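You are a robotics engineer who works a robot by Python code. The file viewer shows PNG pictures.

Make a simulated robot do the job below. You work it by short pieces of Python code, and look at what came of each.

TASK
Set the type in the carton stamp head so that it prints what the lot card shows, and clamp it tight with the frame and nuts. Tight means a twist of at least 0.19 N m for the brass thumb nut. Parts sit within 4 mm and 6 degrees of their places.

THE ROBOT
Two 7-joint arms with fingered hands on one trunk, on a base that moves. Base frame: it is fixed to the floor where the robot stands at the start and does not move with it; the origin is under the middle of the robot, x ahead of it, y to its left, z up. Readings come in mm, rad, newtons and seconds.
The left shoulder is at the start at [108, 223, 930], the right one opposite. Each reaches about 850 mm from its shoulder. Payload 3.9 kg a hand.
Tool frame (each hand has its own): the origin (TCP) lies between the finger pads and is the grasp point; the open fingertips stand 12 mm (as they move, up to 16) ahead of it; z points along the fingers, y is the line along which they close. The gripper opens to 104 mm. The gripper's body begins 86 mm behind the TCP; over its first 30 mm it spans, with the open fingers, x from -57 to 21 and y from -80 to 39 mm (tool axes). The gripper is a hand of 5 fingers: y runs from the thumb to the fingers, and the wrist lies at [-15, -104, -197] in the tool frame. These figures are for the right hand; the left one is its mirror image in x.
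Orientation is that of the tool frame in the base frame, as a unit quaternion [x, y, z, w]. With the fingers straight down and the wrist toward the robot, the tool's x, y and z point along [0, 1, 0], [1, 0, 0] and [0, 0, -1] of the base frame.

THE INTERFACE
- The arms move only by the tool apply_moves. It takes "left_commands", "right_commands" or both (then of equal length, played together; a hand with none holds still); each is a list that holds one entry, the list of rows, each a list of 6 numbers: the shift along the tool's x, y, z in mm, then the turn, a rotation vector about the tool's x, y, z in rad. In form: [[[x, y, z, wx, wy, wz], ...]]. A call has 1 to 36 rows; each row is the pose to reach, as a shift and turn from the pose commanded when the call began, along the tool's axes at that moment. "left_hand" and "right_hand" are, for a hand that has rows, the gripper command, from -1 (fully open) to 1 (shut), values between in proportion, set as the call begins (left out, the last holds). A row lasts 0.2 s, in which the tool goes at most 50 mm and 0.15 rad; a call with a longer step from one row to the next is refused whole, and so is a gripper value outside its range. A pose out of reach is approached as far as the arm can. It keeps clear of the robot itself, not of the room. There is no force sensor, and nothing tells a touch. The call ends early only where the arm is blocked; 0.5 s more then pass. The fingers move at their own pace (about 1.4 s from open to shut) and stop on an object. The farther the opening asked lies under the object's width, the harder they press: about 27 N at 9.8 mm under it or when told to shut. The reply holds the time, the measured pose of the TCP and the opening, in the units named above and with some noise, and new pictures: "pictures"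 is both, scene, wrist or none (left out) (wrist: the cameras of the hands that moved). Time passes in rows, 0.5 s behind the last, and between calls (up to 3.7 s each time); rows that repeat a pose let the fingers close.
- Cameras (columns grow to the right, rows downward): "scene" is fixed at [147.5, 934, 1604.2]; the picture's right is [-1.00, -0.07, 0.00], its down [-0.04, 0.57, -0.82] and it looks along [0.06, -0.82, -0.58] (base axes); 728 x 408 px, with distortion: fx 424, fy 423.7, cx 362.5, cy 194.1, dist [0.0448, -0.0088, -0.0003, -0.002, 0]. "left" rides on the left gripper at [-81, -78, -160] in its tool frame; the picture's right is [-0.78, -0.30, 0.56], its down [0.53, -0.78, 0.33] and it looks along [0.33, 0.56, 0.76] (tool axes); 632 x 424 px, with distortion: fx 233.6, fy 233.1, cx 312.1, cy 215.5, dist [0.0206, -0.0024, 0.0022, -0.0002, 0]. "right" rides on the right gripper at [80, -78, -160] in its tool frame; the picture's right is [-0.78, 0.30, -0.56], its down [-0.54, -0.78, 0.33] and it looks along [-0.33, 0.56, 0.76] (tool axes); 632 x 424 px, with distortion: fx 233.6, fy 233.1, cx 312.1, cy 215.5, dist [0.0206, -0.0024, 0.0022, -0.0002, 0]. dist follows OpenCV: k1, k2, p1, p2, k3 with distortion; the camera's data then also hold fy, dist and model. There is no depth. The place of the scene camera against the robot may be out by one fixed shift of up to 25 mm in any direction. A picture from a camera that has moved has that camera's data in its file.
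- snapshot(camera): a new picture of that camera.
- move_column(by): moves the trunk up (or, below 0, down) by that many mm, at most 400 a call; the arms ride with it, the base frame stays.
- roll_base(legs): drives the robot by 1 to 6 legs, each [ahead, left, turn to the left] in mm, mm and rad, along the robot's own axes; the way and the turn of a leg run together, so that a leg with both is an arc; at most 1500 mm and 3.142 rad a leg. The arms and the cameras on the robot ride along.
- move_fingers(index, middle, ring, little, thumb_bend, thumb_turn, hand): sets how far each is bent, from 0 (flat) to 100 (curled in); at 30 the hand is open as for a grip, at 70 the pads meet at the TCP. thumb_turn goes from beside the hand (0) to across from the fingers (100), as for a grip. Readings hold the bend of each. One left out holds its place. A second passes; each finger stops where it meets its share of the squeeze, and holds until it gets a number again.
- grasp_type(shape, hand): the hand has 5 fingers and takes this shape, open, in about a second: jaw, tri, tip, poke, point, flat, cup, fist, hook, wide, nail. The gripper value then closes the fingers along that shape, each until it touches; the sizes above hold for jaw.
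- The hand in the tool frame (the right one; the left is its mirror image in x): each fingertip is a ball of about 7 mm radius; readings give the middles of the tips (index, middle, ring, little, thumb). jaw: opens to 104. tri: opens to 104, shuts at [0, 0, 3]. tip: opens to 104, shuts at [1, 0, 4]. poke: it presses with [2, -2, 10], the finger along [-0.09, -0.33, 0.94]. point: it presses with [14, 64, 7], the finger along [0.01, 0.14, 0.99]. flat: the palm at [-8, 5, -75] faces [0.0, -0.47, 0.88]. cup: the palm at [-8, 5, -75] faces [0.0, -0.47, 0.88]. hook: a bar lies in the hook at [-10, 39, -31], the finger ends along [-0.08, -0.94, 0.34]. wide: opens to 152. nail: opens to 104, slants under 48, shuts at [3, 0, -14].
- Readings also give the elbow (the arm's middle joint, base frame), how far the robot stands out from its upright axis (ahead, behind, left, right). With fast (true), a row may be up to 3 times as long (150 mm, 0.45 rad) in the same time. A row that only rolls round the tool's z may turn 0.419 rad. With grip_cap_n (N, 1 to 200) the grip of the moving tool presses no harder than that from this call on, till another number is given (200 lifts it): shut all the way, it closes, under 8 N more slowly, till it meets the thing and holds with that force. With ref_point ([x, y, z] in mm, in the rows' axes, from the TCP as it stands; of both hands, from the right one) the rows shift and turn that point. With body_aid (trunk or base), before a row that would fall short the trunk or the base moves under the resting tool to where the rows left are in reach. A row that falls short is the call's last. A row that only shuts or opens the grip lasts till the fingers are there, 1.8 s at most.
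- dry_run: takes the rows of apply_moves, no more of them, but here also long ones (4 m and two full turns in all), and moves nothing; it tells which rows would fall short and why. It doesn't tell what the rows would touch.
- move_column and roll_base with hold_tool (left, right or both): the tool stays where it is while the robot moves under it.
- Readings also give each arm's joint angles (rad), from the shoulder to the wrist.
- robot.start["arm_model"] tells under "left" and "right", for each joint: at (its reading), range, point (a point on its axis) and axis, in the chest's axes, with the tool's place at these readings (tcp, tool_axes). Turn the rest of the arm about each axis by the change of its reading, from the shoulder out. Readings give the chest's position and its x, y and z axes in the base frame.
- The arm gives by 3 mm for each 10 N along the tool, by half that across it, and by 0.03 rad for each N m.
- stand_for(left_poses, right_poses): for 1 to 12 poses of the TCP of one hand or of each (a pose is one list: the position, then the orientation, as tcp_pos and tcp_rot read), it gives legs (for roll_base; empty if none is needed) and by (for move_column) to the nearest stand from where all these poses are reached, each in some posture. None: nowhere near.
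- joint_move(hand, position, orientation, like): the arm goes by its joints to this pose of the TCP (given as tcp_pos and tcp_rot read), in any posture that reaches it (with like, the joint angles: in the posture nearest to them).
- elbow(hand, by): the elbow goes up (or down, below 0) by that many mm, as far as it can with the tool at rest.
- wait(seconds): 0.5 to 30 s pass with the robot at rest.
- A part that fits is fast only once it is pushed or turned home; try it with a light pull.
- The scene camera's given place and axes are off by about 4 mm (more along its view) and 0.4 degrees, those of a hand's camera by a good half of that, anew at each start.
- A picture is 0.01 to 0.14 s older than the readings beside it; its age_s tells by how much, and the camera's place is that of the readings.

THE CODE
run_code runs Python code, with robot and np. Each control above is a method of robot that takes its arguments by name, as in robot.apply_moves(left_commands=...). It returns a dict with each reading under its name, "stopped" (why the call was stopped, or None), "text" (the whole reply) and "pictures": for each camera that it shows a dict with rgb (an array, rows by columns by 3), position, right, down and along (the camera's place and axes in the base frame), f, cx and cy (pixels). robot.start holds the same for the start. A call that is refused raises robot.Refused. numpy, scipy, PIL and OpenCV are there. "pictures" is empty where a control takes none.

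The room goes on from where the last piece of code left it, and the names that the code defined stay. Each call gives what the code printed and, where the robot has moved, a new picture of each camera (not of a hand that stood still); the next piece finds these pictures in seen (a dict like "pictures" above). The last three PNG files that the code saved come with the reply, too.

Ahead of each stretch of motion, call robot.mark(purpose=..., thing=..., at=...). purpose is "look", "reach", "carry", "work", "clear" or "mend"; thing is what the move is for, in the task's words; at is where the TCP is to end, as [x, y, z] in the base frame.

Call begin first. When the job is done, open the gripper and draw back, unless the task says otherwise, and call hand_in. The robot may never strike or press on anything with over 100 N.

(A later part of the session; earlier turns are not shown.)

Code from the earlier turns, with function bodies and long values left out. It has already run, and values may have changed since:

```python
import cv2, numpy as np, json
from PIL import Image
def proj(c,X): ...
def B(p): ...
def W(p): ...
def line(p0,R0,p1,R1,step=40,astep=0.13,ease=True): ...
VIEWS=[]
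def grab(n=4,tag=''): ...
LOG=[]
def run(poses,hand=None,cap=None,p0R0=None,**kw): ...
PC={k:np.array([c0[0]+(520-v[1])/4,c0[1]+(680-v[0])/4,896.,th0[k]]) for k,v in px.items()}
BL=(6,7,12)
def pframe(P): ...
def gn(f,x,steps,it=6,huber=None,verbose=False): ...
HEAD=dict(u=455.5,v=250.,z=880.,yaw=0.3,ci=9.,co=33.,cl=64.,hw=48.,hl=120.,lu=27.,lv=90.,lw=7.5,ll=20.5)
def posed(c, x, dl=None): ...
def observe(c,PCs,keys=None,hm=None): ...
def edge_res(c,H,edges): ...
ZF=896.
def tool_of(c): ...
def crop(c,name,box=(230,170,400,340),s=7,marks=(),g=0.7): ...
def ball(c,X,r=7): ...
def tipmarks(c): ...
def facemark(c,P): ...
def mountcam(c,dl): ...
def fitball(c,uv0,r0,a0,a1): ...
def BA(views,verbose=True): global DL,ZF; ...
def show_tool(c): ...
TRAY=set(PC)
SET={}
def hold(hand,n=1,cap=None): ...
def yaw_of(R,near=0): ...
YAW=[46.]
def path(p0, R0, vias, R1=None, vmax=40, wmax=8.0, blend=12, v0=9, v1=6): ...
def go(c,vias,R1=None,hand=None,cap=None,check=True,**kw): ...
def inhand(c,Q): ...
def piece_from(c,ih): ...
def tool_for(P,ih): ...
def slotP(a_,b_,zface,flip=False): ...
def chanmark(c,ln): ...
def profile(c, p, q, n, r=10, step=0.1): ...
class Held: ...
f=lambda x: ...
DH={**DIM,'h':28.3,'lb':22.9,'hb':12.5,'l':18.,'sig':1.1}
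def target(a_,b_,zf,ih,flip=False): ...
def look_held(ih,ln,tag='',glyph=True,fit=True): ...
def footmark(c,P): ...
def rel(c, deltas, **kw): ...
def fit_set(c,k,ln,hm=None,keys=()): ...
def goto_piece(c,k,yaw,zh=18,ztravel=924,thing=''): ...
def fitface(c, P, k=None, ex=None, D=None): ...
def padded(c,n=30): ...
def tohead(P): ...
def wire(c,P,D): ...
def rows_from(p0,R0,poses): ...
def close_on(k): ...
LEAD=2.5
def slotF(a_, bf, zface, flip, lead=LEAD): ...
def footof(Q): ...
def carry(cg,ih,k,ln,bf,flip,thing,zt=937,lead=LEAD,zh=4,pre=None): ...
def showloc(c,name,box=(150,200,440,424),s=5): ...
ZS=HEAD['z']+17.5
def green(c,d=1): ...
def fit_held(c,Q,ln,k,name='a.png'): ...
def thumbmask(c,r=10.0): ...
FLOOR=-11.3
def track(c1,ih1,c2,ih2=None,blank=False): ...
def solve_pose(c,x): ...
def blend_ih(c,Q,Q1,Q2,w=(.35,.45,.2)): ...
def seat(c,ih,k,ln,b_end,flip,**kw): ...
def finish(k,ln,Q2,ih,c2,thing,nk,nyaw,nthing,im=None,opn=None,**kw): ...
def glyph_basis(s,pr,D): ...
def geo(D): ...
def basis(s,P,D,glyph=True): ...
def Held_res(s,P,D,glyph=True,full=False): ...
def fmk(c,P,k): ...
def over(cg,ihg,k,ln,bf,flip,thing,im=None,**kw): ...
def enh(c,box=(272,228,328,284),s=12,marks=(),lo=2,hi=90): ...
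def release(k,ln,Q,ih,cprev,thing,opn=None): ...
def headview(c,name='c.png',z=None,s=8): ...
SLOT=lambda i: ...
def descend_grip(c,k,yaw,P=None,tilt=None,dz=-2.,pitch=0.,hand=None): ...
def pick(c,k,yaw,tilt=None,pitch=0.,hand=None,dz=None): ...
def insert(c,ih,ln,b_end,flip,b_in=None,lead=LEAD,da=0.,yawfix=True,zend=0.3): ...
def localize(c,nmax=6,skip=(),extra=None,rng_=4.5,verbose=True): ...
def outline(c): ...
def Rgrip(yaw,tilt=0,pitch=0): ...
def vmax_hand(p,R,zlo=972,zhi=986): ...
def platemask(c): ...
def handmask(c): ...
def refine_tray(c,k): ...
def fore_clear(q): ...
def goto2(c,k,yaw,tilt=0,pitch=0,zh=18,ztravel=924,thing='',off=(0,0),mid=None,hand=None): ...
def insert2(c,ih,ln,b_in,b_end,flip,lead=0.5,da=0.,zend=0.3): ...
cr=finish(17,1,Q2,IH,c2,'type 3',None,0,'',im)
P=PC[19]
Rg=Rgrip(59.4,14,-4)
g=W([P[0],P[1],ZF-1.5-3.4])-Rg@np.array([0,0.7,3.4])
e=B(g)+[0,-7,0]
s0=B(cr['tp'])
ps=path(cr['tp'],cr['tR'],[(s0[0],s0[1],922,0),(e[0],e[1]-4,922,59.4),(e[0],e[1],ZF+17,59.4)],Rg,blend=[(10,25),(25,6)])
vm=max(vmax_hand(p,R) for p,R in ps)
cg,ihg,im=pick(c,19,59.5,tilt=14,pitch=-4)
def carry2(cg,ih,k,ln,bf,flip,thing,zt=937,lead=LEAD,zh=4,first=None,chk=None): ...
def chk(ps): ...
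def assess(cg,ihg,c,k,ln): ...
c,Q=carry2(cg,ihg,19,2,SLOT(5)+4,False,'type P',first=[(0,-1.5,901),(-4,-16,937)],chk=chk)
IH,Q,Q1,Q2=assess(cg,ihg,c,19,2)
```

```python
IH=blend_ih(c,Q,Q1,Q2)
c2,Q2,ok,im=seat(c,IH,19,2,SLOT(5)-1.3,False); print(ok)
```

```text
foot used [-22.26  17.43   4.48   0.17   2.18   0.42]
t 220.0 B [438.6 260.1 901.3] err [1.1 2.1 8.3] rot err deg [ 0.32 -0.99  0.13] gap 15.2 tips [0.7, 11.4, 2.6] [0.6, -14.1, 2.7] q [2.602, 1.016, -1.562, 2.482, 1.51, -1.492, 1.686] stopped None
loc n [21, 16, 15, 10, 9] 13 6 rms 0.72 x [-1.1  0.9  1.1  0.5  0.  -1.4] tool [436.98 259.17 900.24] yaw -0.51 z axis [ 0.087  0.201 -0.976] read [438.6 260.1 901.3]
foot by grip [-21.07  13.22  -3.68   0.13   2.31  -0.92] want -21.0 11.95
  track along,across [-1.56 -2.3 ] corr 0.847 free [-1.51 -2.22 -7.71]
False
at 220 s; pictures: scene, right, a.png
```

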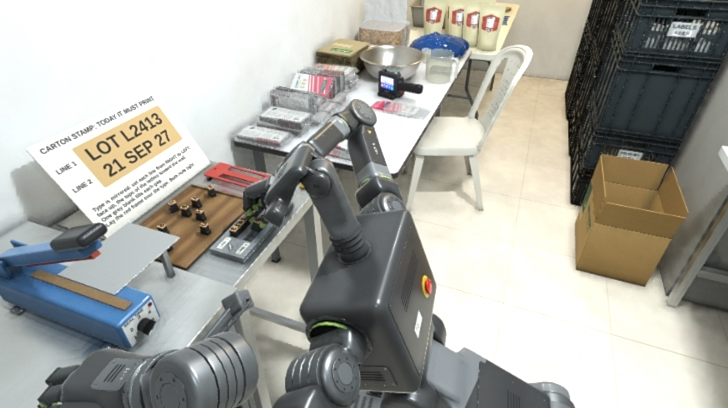

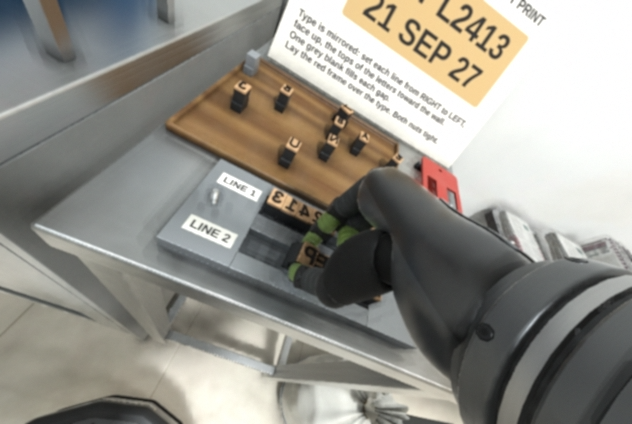

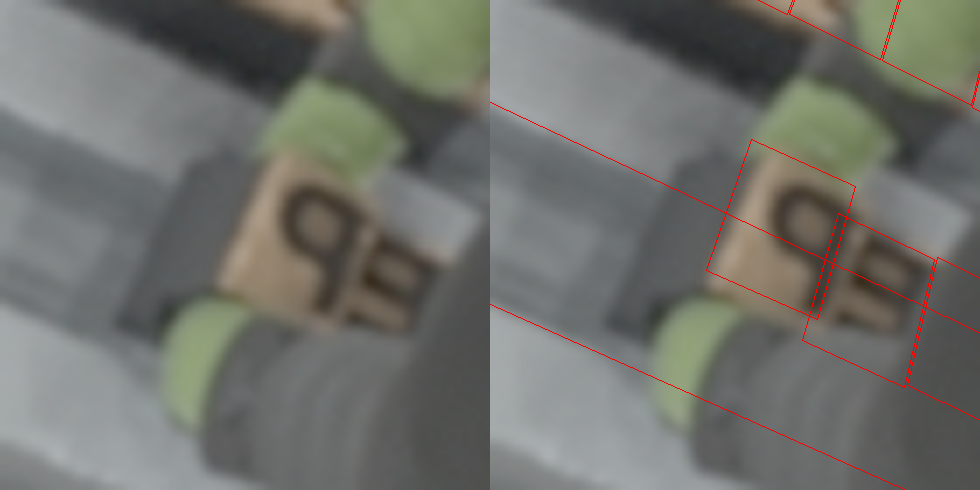

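```python
hp=Held(c2,Q2,2,list(SET.values()),D=DH)
best=[]
for dz in (0,2,4,6):
  for t0 in (0,8,-8):
    x0=Q2.copy(); x0[2]+=dz; x0[4]+=t0; x0[1]-=2
    hp=Held(c2,x0,2,list(SET.values()),D=DH)
    x,e=gn(lambda x:hp.res(np.r_[x[0],x[1],x0[2],x[2:]],DH,True),np.r_[x0[0],x0[1],x0[3:]],[.15,.15,.8,.5,.5],10); Qf=np.r_[x[0],x[1],x0[2],x[2:]]
    print(dz,t0,footof(Qf).round(2),round(e,4)); best.append((e,Qf))
Qf=min(best,key=lambda t:t[0])[1]
mk=wire(c2,Qf,DH)+[chanmark(c2,2)]+[fmk(c2,SET[3],3)]
Image.fromarray(np.hstack([enh(c2,box=(270,225,335,285),s=12,marks=m,hi=98) for m in ([],mk)])).save('a.png')
Image.fromarray(np.hstack([enh(v,box=(270,225,335,285),s=12,hi=99,lo=0.5) for v in (cg,c)])).save('b.png')
print(LOG[-1]['tgt'][0],B(LOG[-1]['tgt'][0]))
```

```text
0 0 [-20.79  17.19  -3.33  -3.12  -8.33  -4.18] 0.0285
0 8 [-20.56  20.01  -2.79  -2.9  -13.47  -4.95] 0.0299
0 -8 [-15.4   11.8   -2.75  -0.55   1.91 -14.55] 0.0237
2 0 [-16.91   9.26  -0.98   0.26   8.7   -9.47] 0.0325
2 8 [-18.34  18.42  -1.    -0.68  -9.6   -8.24] 0.031
2 -8 [-26.51   7.2   -0.9   -3.72   9.62   9.47] 0.026
4 0 [-14.8    9.18   1.25   2.26   5.57 -13.62] 0.0299
4 8 [-19.16  18.46   0.81  -0.19  -8.75  -6.35] 0.033
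4 -8 [-15.6    6.96   1.37  -3.69  10.41 -11.53] 0.0205
6 0 [-15.89   9.62   3.28   1.95   5.74 -13.77] 0.0292
6 8 [-19.89  17.18   2.65  -1.82  -5.81  -6.87] 0.0335
6 -8 [-16.99   7.47   3.32  -3.42  10.39 -11.04] 0.0212
[495.779 110.175 892.984] [437.468 257.987 892.984]
at 220 s; pictures: a.png, b.png
```

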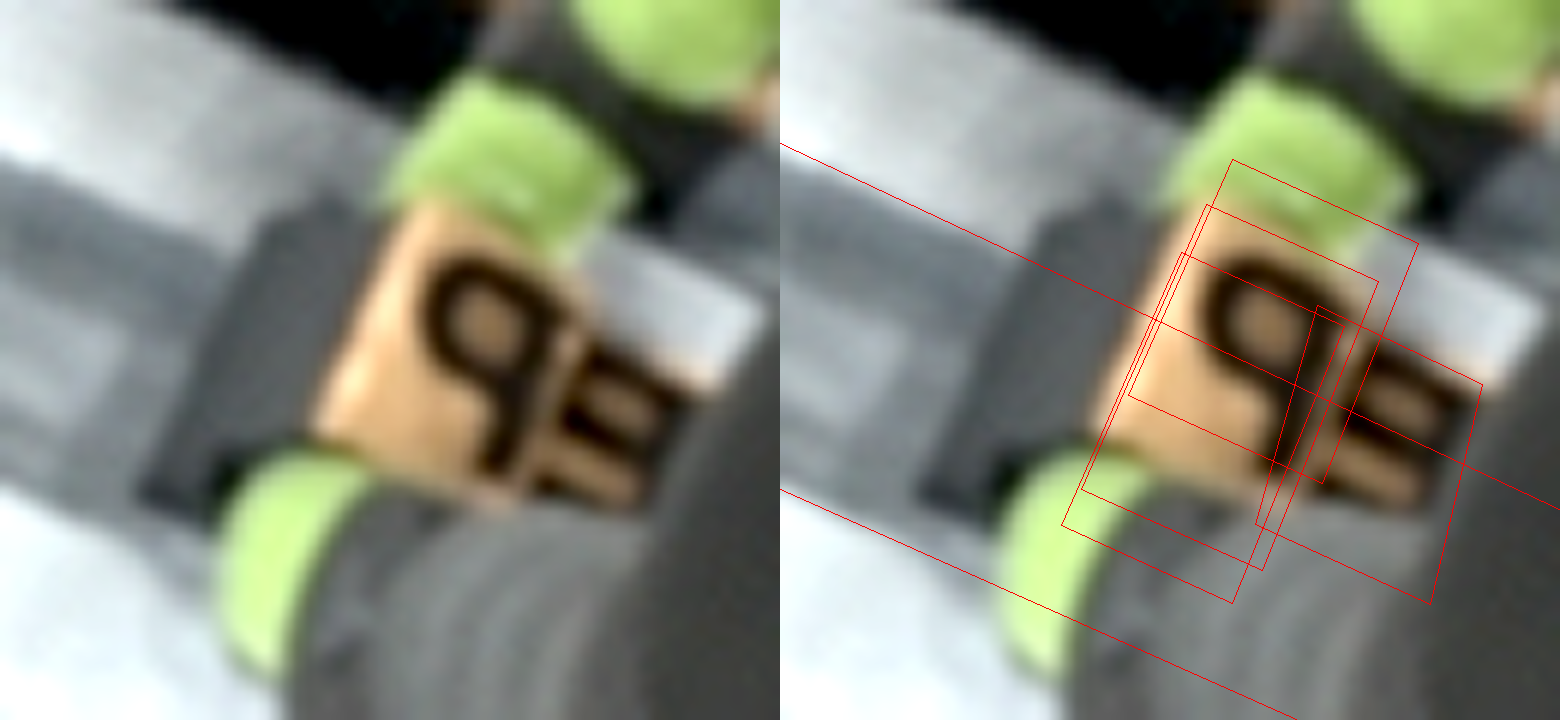

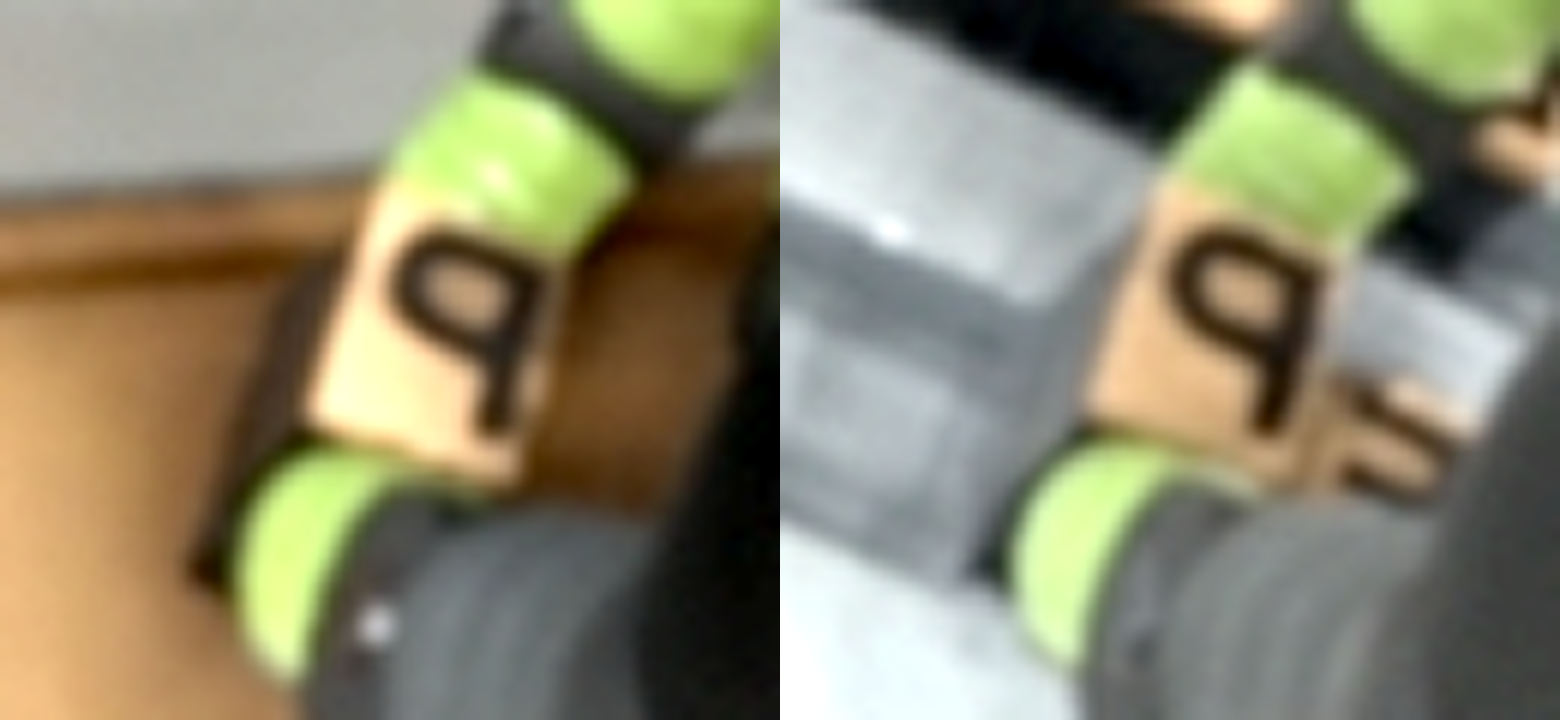

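```python
def pnp(c,Q0,obs,box,s):
    pts=np.array([o[0] for o in obs],float); uv=(np.array([o[1] for o in obs],float)+.5)/s-.5+box
    def f(x):
        o,R=pframe(x); return np.r_[(proj(c,pts@R.T+o)-uv).ravel(),(x[2]-Q0[2])*0.1]
    from scipy.optimize import least_squares
    s_=least_squares(f,Q0); return s_.x,s_.fun
l,w,lb,h=DH['l']/2,DH['w']/2,DH['lb']/2,DH['h']
obs=[([l,w,0],(420,195)),([-l,w,0],(310,425)),([-l,-w,0],(515,510)),([l,-w,0],(605,290)),([-lb,w,-h],(135,495)),([lb,w,-h],(262,225))]
Q0=Q2.copy(); Q0[2]+=2
Qf,r_=pnp(c2,Q0,obs,[270,225],12); print(Qf.round(2),footof(Qf).round(2),r_.round(2),inhand(c2,Qf)[0].round(2))
o,R=pframe(Qf)
for sx in (1,-1):
    for sy in (1,-1):
        X=B(o+R@[sx*lb,sy*w,-h]); print(sx,sy,tohead(X).round(1),round(X[2]-HEAD['z'],1))
# the hover picture, likewise
obs=[([l,w,0],(1160-780,172)),([-l,w,0],(1090-780,410)),([-l,-w,0],(1300-780,480)),([-lb,w,-h],(968-780,575)),([lb,w,-h],(1058-780,300))]
Qh,r_=pnp(c,Q,obs,[270,225],12); print('hover',footof(Qh).round(2),r_.round(2),footof(Q).round(2))
mk=wire(c2,Qf,DH)+[chanmark(c2,2)]+[fmk(c2,SET[3],3)]
Image.fromarray(np.hstack([enh(c2,box=(270,225,335,285),s=12,marks=m,hi=98) for m in ([],mk)])).save('a.png')
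mk=wire(c,Qh,DH)+[chanmark(c,2)]+[fmk(c,SET[3],3)]
Image.fromarray(np.hstack([enh(c,box=(255,225,335,295),s=10,marks=m,hi=98) for m in ([],mk)])).save('b.png')
```

```text
[435.62 260.58 905.52  -0.69   9.09 -11.46] [-18.37  17.83   0.07  -1.    -8.85 -11.44] [ 0.62 -0.96  1.22  0.08 -1.33  1.16 -1.09 -0.65  0.33  0.52  0.25 -0.19  0.09] [ 2.46 -0.9  -4.99]
1 1 [-7.  24.3] 3.5
1 -1 [-7.1 10.6] 1.3
-1 1 [-29.7  25.1] -1.1
-1 -1 [-29.7  11.3] -3.3
hover [-22.27  17.31   7.21   3.21   3.73  -1.53] [ 0.16 -0.06  0.36 -0.1  -0.62  0.07  0.26  0.3  -0.18 -0.21  0.27] [-22.41  17.25   4.48   0.08   2.18   0.42]
at 220 s; pictures: a.png, b.png
```

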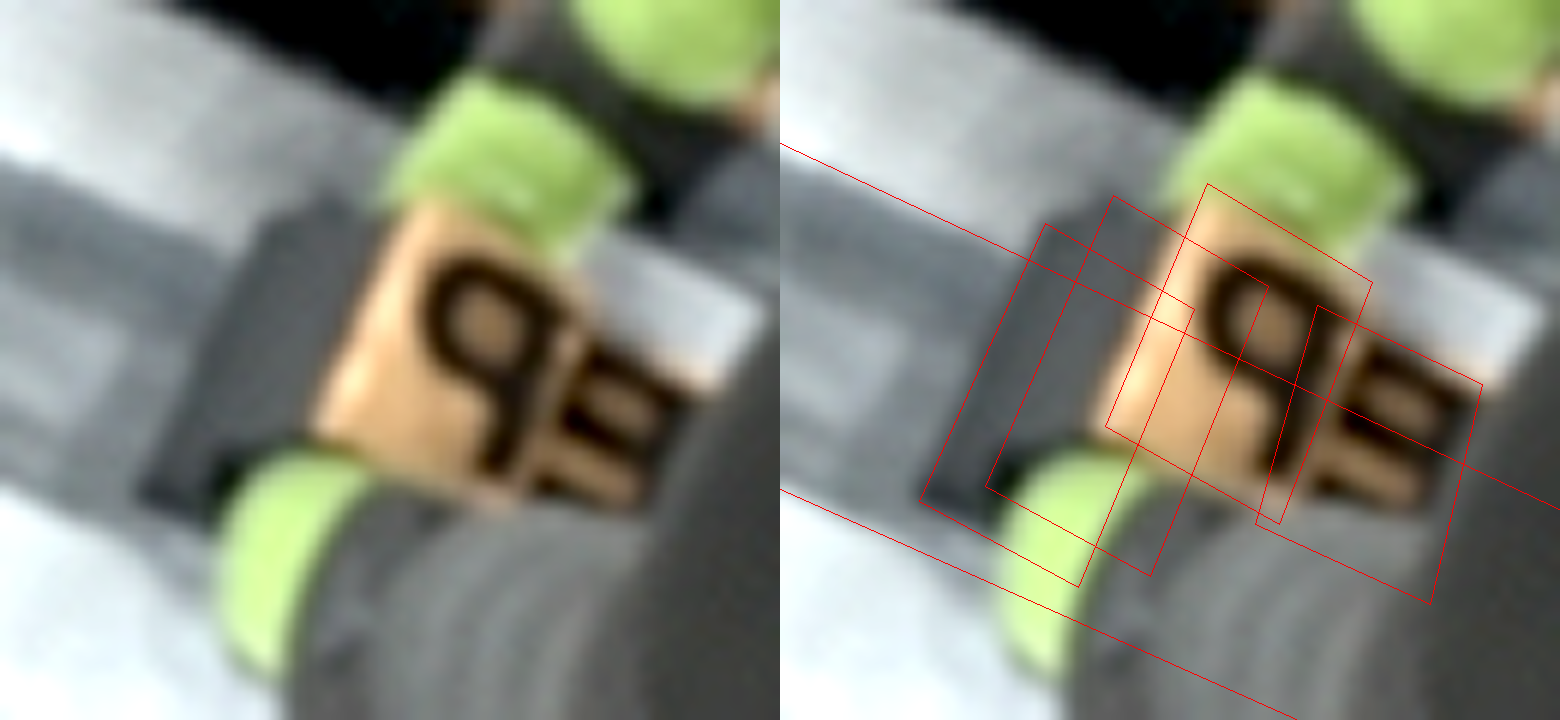

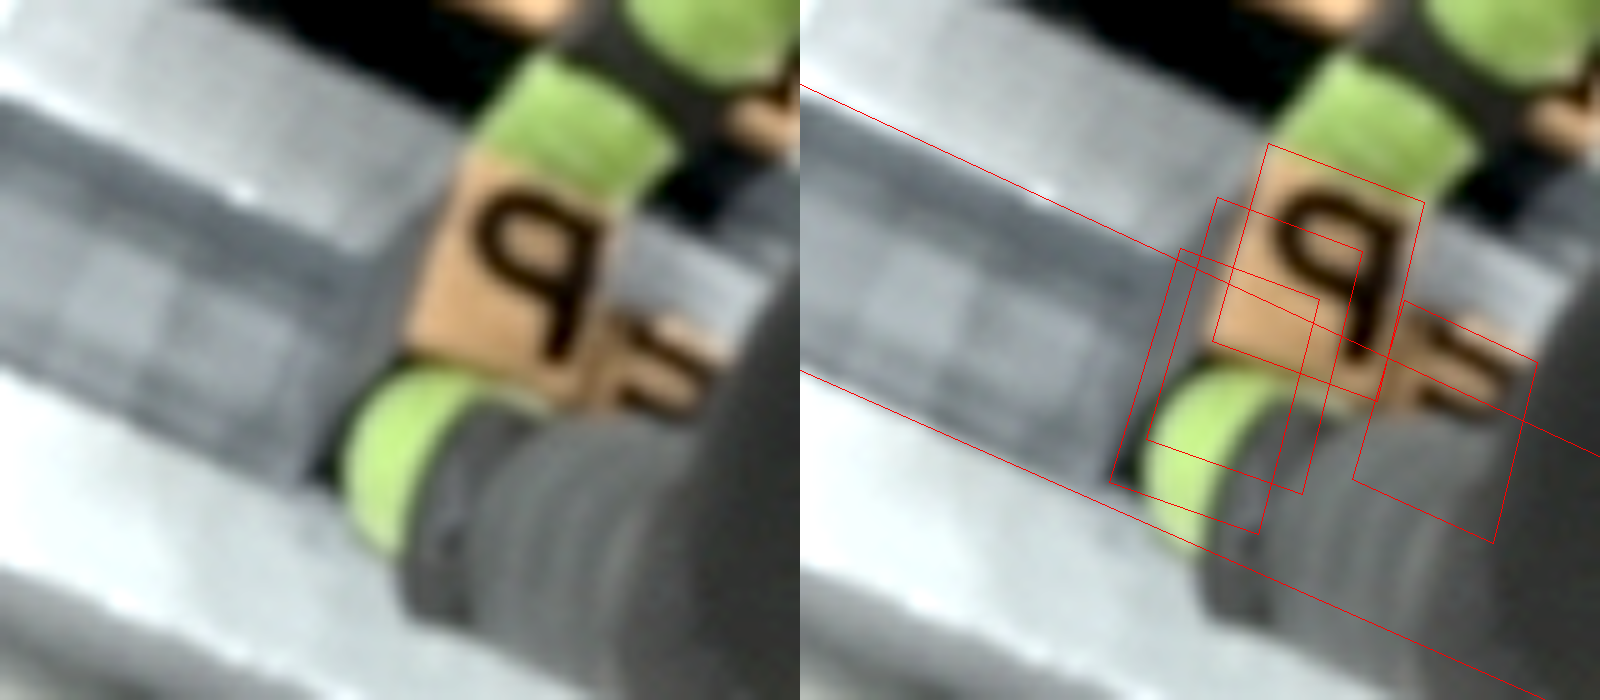

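```python
pc,Rc=LOG[-1]['tgt']
robot.mark(purpose='mend',thing='type P',at=list(map(float,pc+W([-1,4,15]))))
run([(pc+W([0,2,8]),Rc),(pc+W([-1,4,15]),Rc)],p0R0=(pc,Rc))
IH=inhand(c2,Qf)
c,Q=look_held(IH,2,'over 19 again'); print(footof(Q).round(2))
mk=wire(c,Q,DH)+[chanmark(c,2)]+[fmk(c,SET[3],3)]
Image.fromarray(np.hstack([enh(c,box=(270,225,335,285),s=12,marks=m,hi=98) for m in ([],mk)])).save('a.png')
```

```text
t 220.9 B [438.6 261.2 908.9] err [ 2.2 -0.8  0.9] rot err deg [-0.13 -0.22 -0.03] gap 13.8 tips [0.1, 14.1, 4.3] [0.7, -14.8, 3.0] q [2.62, 0.99, -1.543, 2.454, 1.55, -1.515, 1.682] stopped None
loc n [21, 16, 15, 9, 4] 14 7 rms 0.59 x [-0.3  0.5 -0.4  0.2  0.6 -2.3] tool [435.93 261.55 908.84] yaw -0.67 z axis [ 0.076  0.195 -0.978] read [438.6 261.2 908.9]
[-19.69  20.1    8.58  -1.21  -8.55 -10.71]
at 221 s; pictures: scene, right, a.png
```

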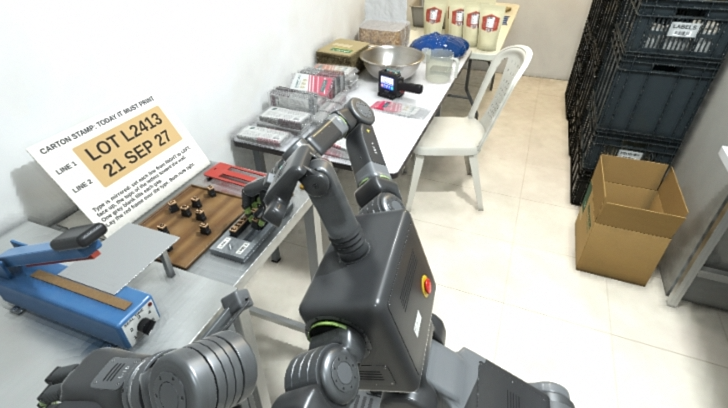

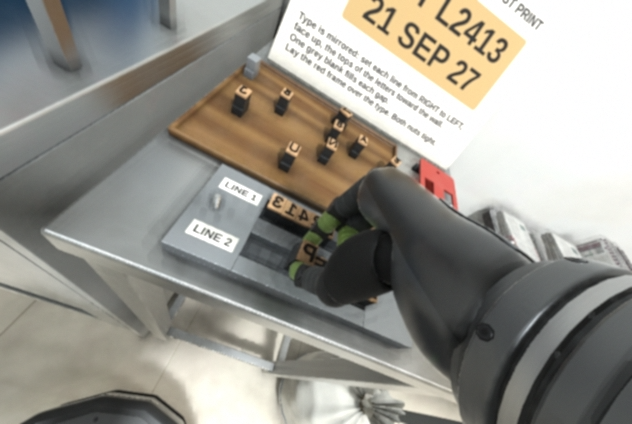

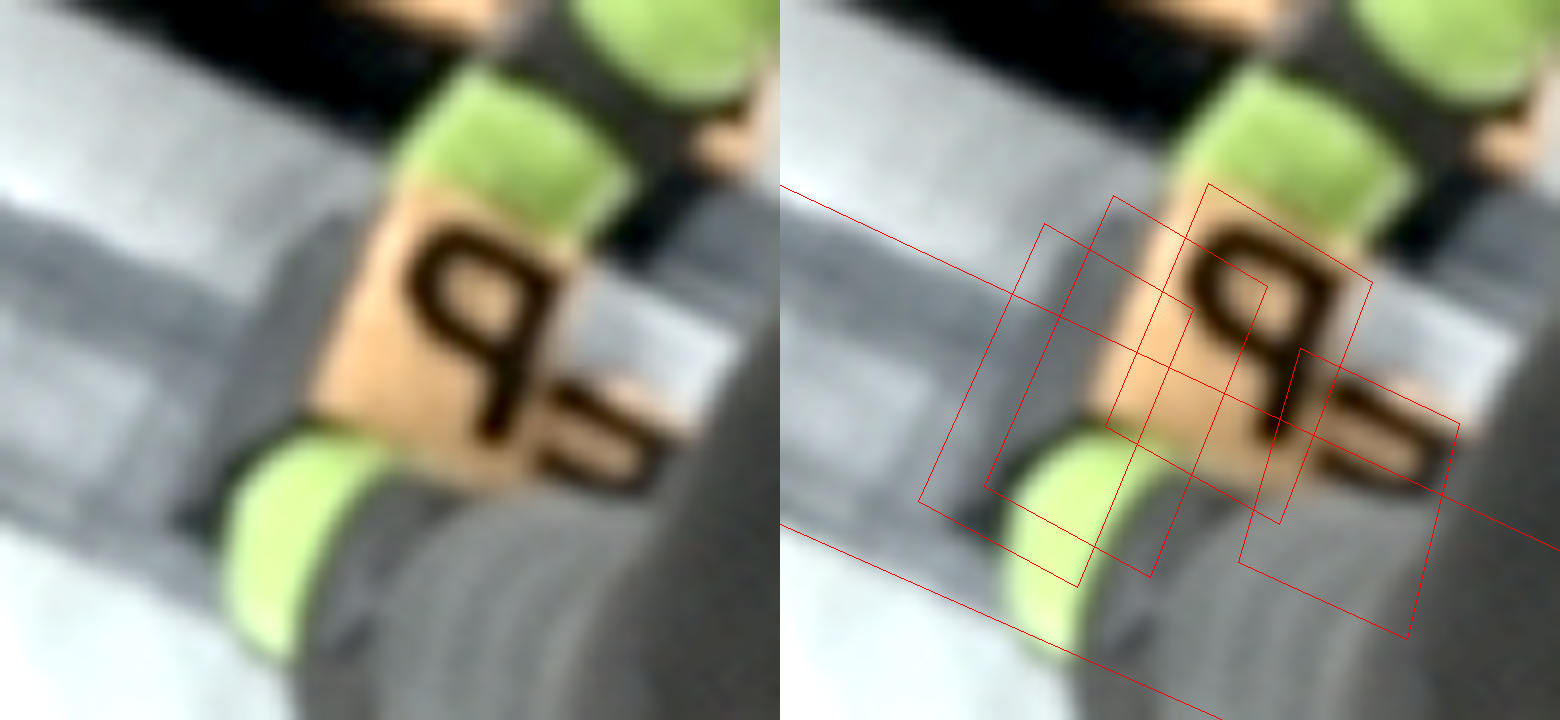

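```python
def pnp2(c,Q0,obs,box,s,zin,wz=1.0):
    pts=np.array([o[0] for o in obs],float); uv=(np.array([o[1] for o in obs],float)+.5)/s-.5+box
    def f(x):
        o,R=pframe(x); return np.r_[(proj(c,pts@R.T+o)-uv).ravel(),(inhand(c,x)[0][2]-zin)*wz]
    from scipy.optimize import least_squares
    s_=least_squares(f,Q0); return s_.x,s_.fun
cold=[v for v in VIEWS if v['tag']=='over 19'][-1]
obs=[([l,w,0],(1160-780,172)),([-l,w,0],(1090-780,410)),([-l,-w,0],(1300-780,480)),([l,-w,0],(1355-780,245)),([-lb,w,-h],(968-780,575)),([lb,w,-h],(1058-780,300))]
Qh,r_=pnp2(cold,piece_from(cold,ihg),obs,[270,225],12,-1.9); print('old',footof(Qh).round(2),inhand(cold,Qh)[0].round(2),r_.round(1))
obs=[([l,w,0],(400,165)),([-l,w,0],(308,410)),([-l,-w,0],(512,492)),([l,-w,0],(590,255)),([-lb,w,-h],(165,525)),([lb,w,-h],(265,278))]
for zin in (-1.9,-2.6,-3.5):
    Qn,r_=pnp2(c,Q,obs,[270,225],12,zin); print('new',zin,footof(Qn).round(2),inhand(c,Qn)[0].round(2),r_.round(1))
    Q1,Q2=fit_held(c,Qn,2,19,None)
Qn,r_=pnp2(c,Q,obs,[270,225],12,-2.6); Q1,Q2=fit_held(c,Qn,2,19,'b.png')
```

```text
old [-21.11  16.78   4.82   2.94   3.33  -1.31] [ 2.84  1.74 -2.07] [ 0.4  0.2  0.6 -0.2 -0.7  0.  -0.6  0.1  0.3  0.1 -0.1 -0.1 -0.2]
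new -1.9 [-19.84  17.01   5.14  -0.13  -1.61  -4.75] [ 2.3   1.75 -2.04] [ 0.3  0.5  1.  -0.6 -0.7 -0.1 -1.1  0.2  0.   1.1  0.4 -1.  -0.1]
foot fit3 [-19.48  17.17   5.14  -0.49  -1.58  -4.76] e 0.0196  fit5 [-19.36  17.49   5.17  -0.79  -2.26  -5.21] e 0.0193
new -2.6 [-20.2   17.15   5.83  -0.16  -1.52  -4.79] [ 2.62  1.42 -2.71] [ 0.3  0.4  0.9 -0.6 -0.7 -0.  -1.   0.2 -0.   1.1  0.4 -1.1 -0.1]
foot fit3 [-19.85  17.31   5.83  -0.46  -1.5   -4.8 ] e 0.0195  fit5 [-19.75  17.63   5.86  -0.82  -2.21  -5.23] e 0.0192
new -3.5 [-20.67  17.34   6.72  -0.2   -1.41  -4.84] [ 3.03  0.99 -3.57] [ 0.3  0.3  0.9 -0.6 -0.6  0.  -0.9  0.1 -0.1  1.2  0.5 -1.1 -0.1]
foot fit3 [-20.33  17.47   6.72  -0.47  -1.39  -4.85] e 0.0195  fit5 [-20.26  17.82   6.75  -0.86  -2.15  -5.22] e 0.0192
foot fit3 [-19.85  17.31   5.83  -0.46  -1.5   -4.8 ] e 0.0195  fit5 [-19.75  17.63   5.86  -0.82  -2.21  -5.23] e 0.0192
at 221 s; pictures: b.png
```

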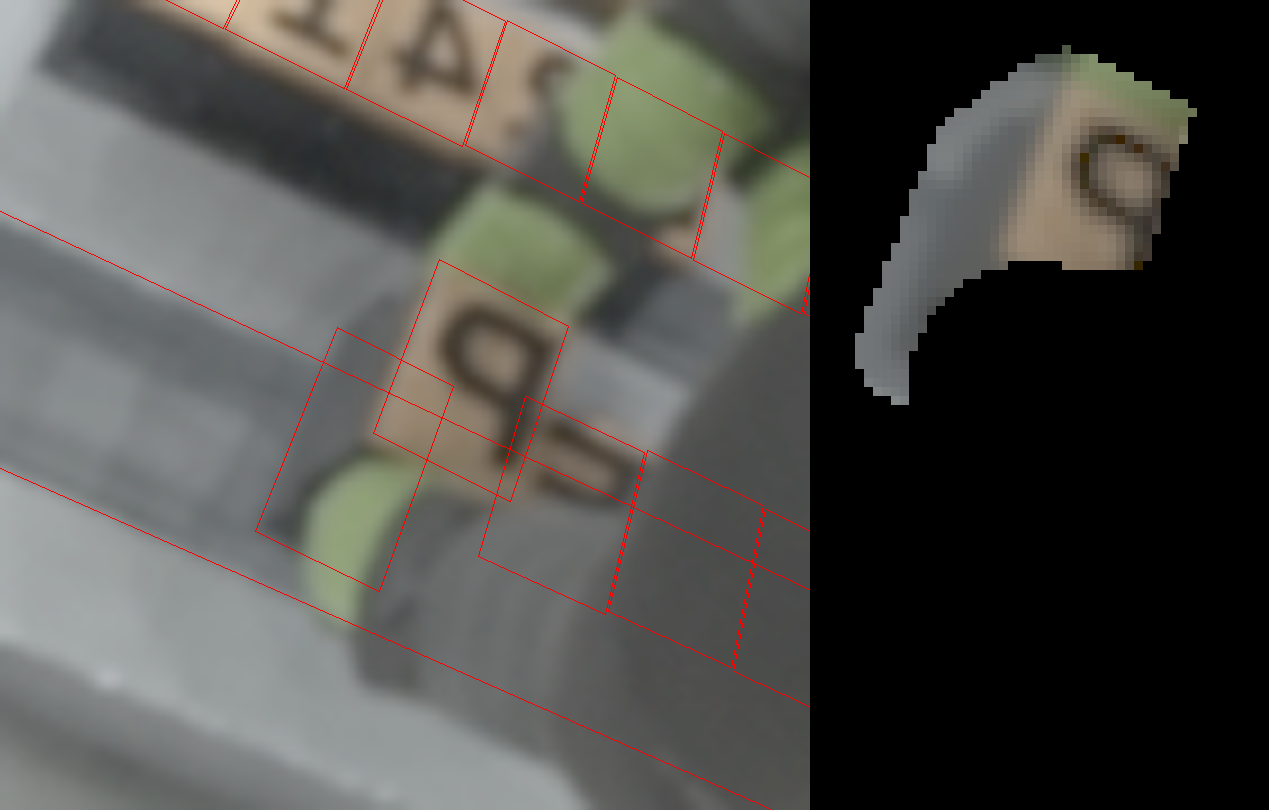

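```python
Qn,r_=pnp2(c,Q,obs,[270,225],12,-2.3); Q1,Q2=fit_held(c,Qn,2,19,None)
IH=inhand(c,Q2)
Pt=slotF(-21.2,17.5,HEAD['z']+DH['h']+1.5,False,1.5); tp_,tR_=tool_for(Pt,IH); print(B(tp_),B(tR_[:,2]))
robot.mark(purpose='mend',thing='type P',at=list(map(float,tp_)))
run(line(c['tp'],c['tR'],tp_,tR_,astep=0.06),p0R0=(c['tp'],c['tR']))
c1,Q=look_held(IH,2,'over 19 c'); print('foot by grip',footof(Q).round(2))
ih1,x=track(c,IH,c1)
Q1,Q2=fit_held(c1,Q,2,19,None)
mk=[fmk(c1,Q,19),wire(c1,Q,DH)[2],chanmark(c1,2)]+[fmk(c1,SET[3],3)]
Image.fromarray(np.hstack([enh(c1,box=(270,225,335,285),s=12,marks=m,hi=98) for m in ([],mk)])).save('a.png')
```

```text
foot fit3 [-19.69  17.25   5.53  -0.47  -1.53  -4.78] e 0.0195  fit5 [-19.6   17.57   5.56  -0.82  -2.24  -5.19] e 0.0193
[436.71  263.141 905.215] [-0.016  0.13  -0.991]
t 222.2 B [437.8 263.5 904.8] err [ 1.1  0.3 -0.4] rot err deg [ 0.2  -0.08 -0.17] gap 13.8 tips [0.1, 14.1, 4.3] [0.7, -14.8, 3.0] q [2.594, 0.932, -1.569, 2.379, 1.609, -1.543, 1.625] stopped None
loc n [21, 16, 15, 9, 11] 14 7 rms 0.57 x [-0.3  0.5  0.7  0.2 -1.1 -2.2] tool [437.67 264.17 905.11] yaw 0.03 z axis [-0.014  0.13  -0.991] read [437.8 263.5 904.8]
foot by grip [-20.2   18.53   1.41  -0.16   1.49  -0.06]
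  track along,across [ 0.03 -0.01] corr 0.992 free [ 0.02 -0.01  0.49]
foot fit3 [-20.07  18.32   1.41  -0.76   1.49  -0.05] e 0.0208  fit5 [-19.84  18.36   1.41  -0.75   1.39  -0.62] e 0.0208
at 222 s; pictures: scene, right, a.png
```

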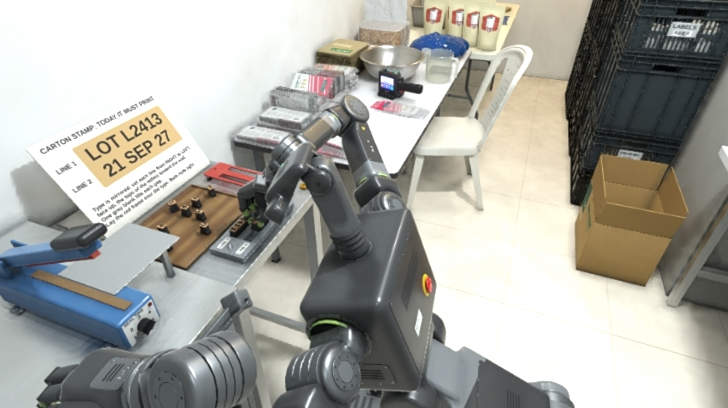

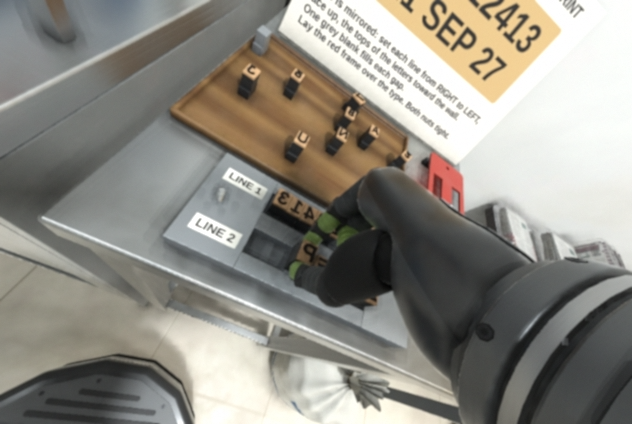

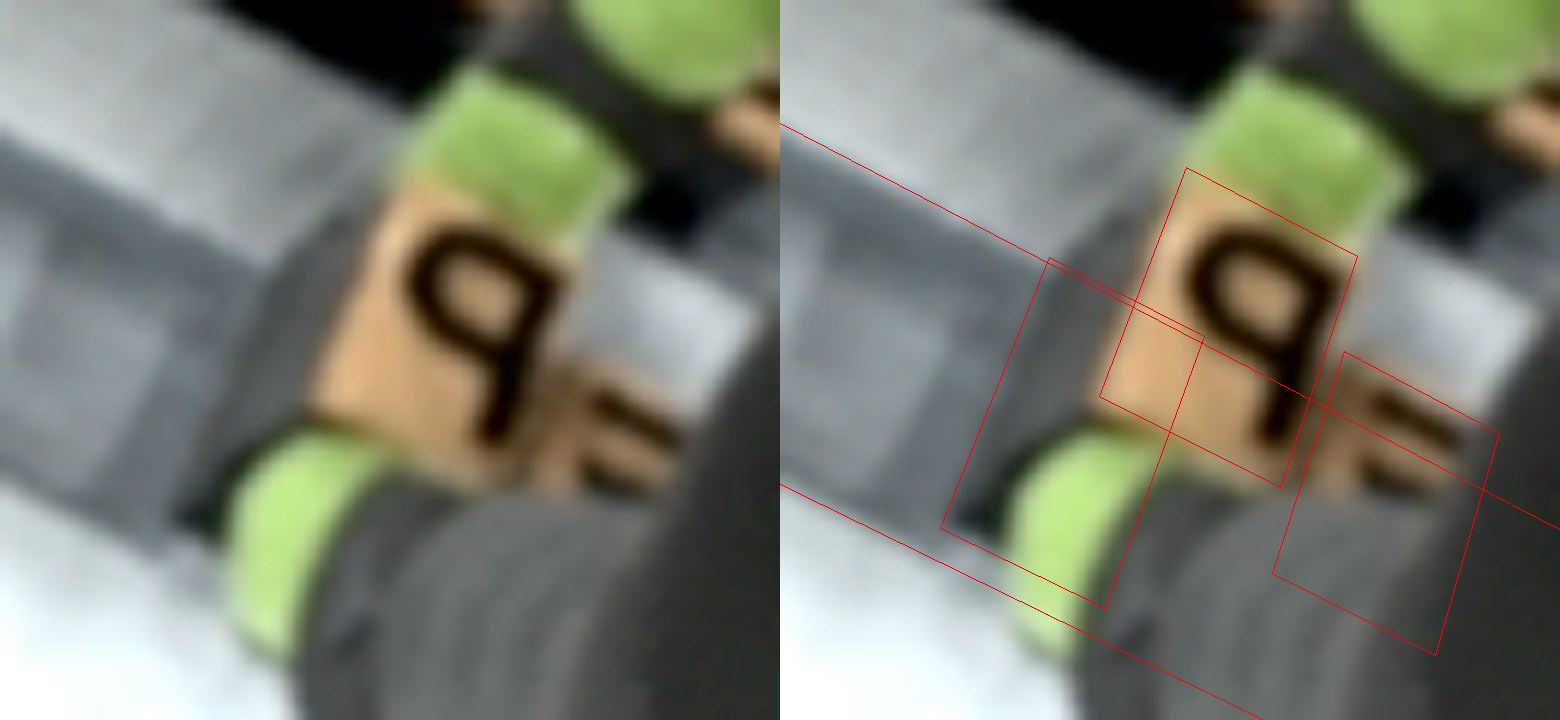

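```python
IH=blend_ih(c1,Q,Q1,Q2)
T=lambda a_,bf,dz,lead=1.5: tool_for(slotF(a_,bf,HEAD['z']+DH['h']+dz,False,lead),IH)
run([T(-21.1,17.8,1.3),T(-21.1,17.5,0),T(-21.1,17.3,-3)],p0R0=(c1['tp'],c1['tR']))
c2,Q=look_held(IH,2,'in 19'); print('foot by grip',footof(Q).round(2))
ih1,x=track(c1,IH,c2)
mk=[fmk(c2,Q,19),wire(c2,Q,DH)[2],chanmark(c2,2)]+[fmk(c2,SET[3],3)]
Image.fromarray(np.hstack([enh(c2,box=(270,225,335,285),s=12,marks=m,hi=98) for m in ([],mk)])).save('a.png')
```

```text
foot used [-20.08  18.43   1.41  -0.34   1.49  -0.06]
t 223.3 B [438.4 262.7 900.6] err [ 1.7 -0.3 -0.1] rot err deg [0.08 0.11 0.17] gap 14.6 tips [0.1, 14.1, 4.3] [0.2, -12.8, 3.8] q [2.585, 0.939, -1.569, 2.388, 1.602, -1.536, 1.618] stopped None
loc n [21, 16, 15, 9, 11] 14 7 rms 0.60 x [-1.1  0.5  0.3 -0.6 -1.   0.3] tool [436.74 263.3  901.49] yaw 0.59 z axis [-0.018  0.129 -0.991] read [438.4 262.7 900.6]
foot by grip [-21.09  17.57  -2.22   0.22   1.53   0.06]
  track along,across [ 0.93 -0.46] corr 0.982 free [ 0.9  -0.48  1.73]
at 223 s; pictures: scene, right, a.png
```

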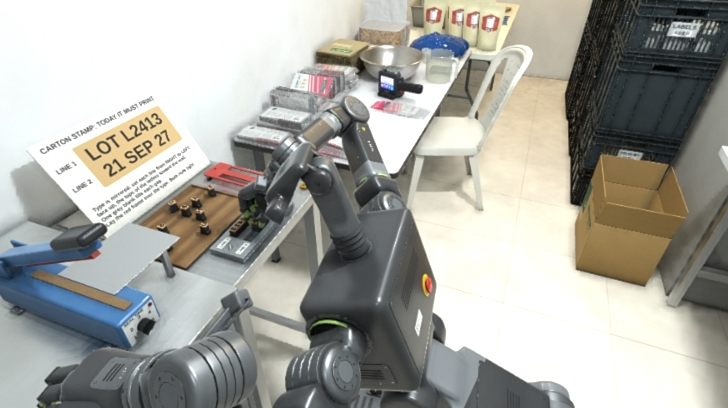

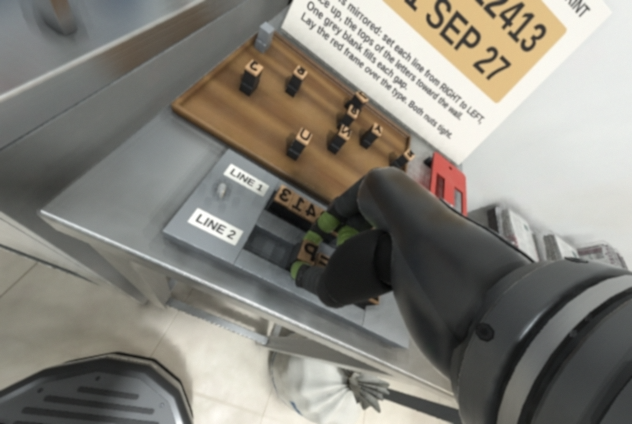

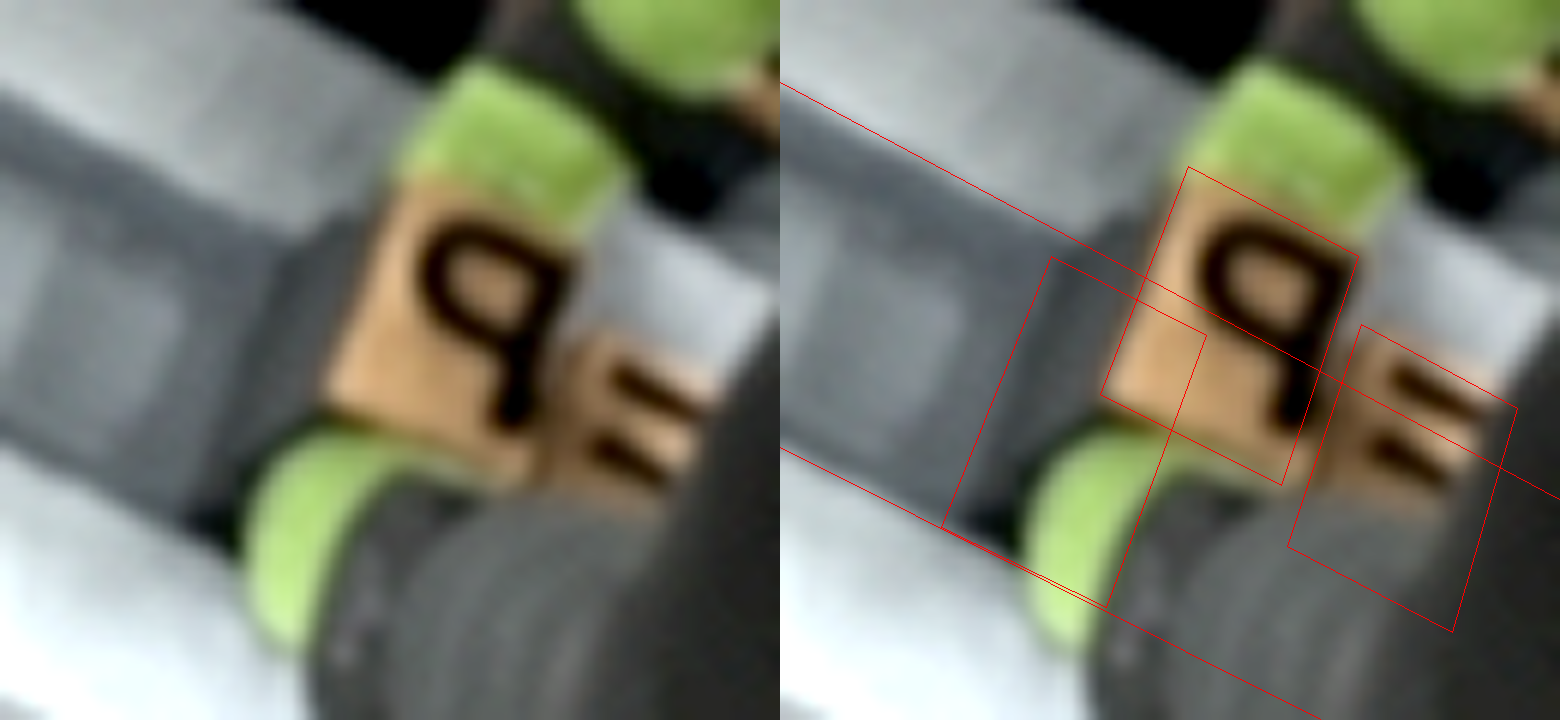

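```python
run([T(-20.0,17.3,-2.0),T(-19.7,17.3,-2.5),T(-20.2,17.3,-4.5)],p0R0=(c2['tp'],c2['tR']))
c3,Q=look_held(IH,2,'in 19'); print('foot by grip',footof(Q).round(2))
ih1,x=track(c1,IH,c3)
mk=[fmk(c3,Q,19),wire(c3,Q,DH)[2],chanmark(c3,2)]+[fmk(c3,SET[3],3)]
Image.fromarray(np.hstack([enh(c3,box=(270,225,335,285),s=12,marks=m,hi=98) for m in ([],mk)])).save('a.png')
```

```text
t 224.2 B [439.8 262.9 898.7] err [ 2.2 -0.2 -0.5] rot err deg [-0.02  0.21 -0.24] gap 14.9 tips [0.1, 14.1, 4.3] [0.2, -12.8, 3.8] q [2.578, 0.937, -1.574, 2.389, 1.593, -1.538, 1.628] stopped None
loc n [21, 16, 15, 9, 13] 14 7 rms 0.56 x [-0.6  0.1 -0.5 -1.9 -1.  -0.5] tool [437.5  262.76 898.66] yaw 0.07 z axis [-0.018  0.128 -0.992] read [439.8 262.9 898.7]
foot by grip [-20.36  16.95  -5.05  -0.3    1.65   0.17]
  track along,across [ 1.01 -0.41] corr 0.979 free [ 0.98 -0.43  2.01]
at 224 s; pictures: scene, a.png
```

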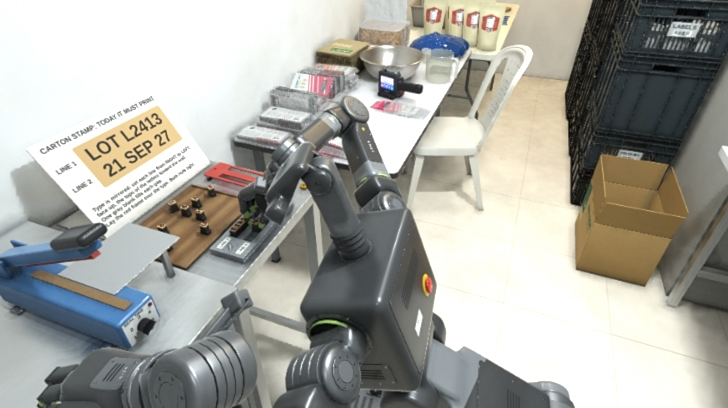

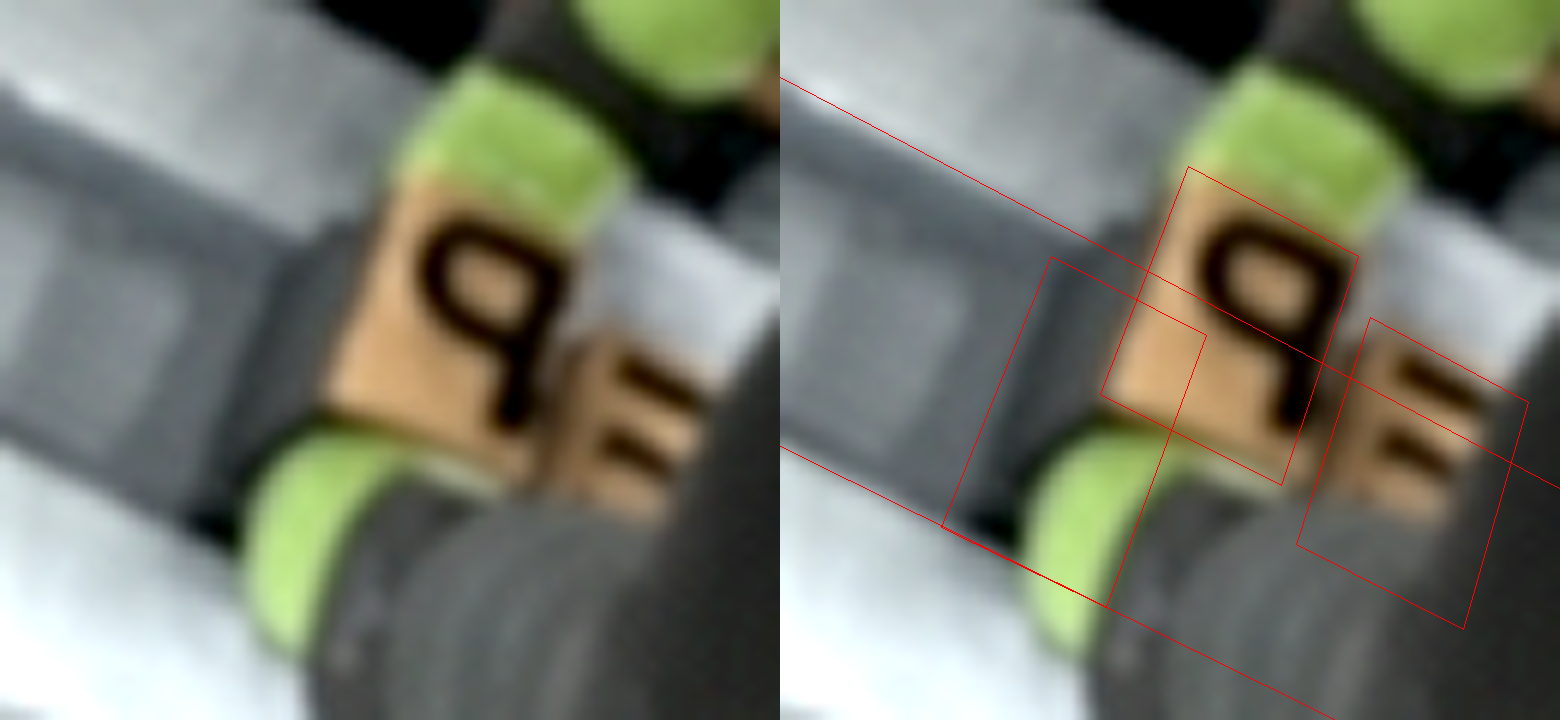

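```python
robot.mark(purpose='carry',thing='type P',at=list(map(float,T(-20.8,12.4,FLOOR+0.3)[0])))
run([T(-20.7,16.5,-8),T(-20.8,16,FLOOR+1.0),T(-20.8,14,FLOOR+1.0),T(-20.8,12.4,FLOOR+1.0),T(-20.8,12.4,FLOOR-0.2)],p0R0=(c3['tp'],c3['tR']))
YAW[0]=0.
c2,Q2=look_held(IH,2,'seat'); print('foot by grip',footof(Q2).round(2))
ih1,x=track(c3,IH,c2)
mk=[fmk(c2,Q2,19),wire(c2,Q2,DH)[2],chanmark(c2,2)]+[fmk(c2,SET[3],3)]
im=np.hstack([enh(c2,box=(270,225,335,285),s=12,marks=m,hi=98) for m in ([],mk)]); Image.fromarray(im).save('a.png')
```

```text
t 225.5 B [437.6 258.6 892.3] err [0.6 0.5 0.1] rot err deg [ 0.14 -0.21  0.22] gap 14.9 tips [0.1, 14.1, 4.3] [-0.3, -13.1, 2.2] q [2.566, 0.965, -1.578, 2.414, 1.573, -1.527, 1.62] stopped None
loc n [21, 16, 15, 9, 11] 14 7 rms 0.58 x [-0.1  0.2  0.6 -0.4 -1.7 -2.8] tool [437.02 258.29 892.27] yaw 0.59 z axis [-0.013  0.131 -0.991] read [437.6 258.6 892.3]
foot by grip [-20.69  12.58 -11.42   0.21   1.47  -0.25]
  track along,across [ 0.04 -0.28] corr 0.975 free [ 0.06 -0.26 -0.91]
at 226 s; pictures: scene, right, a.png
```

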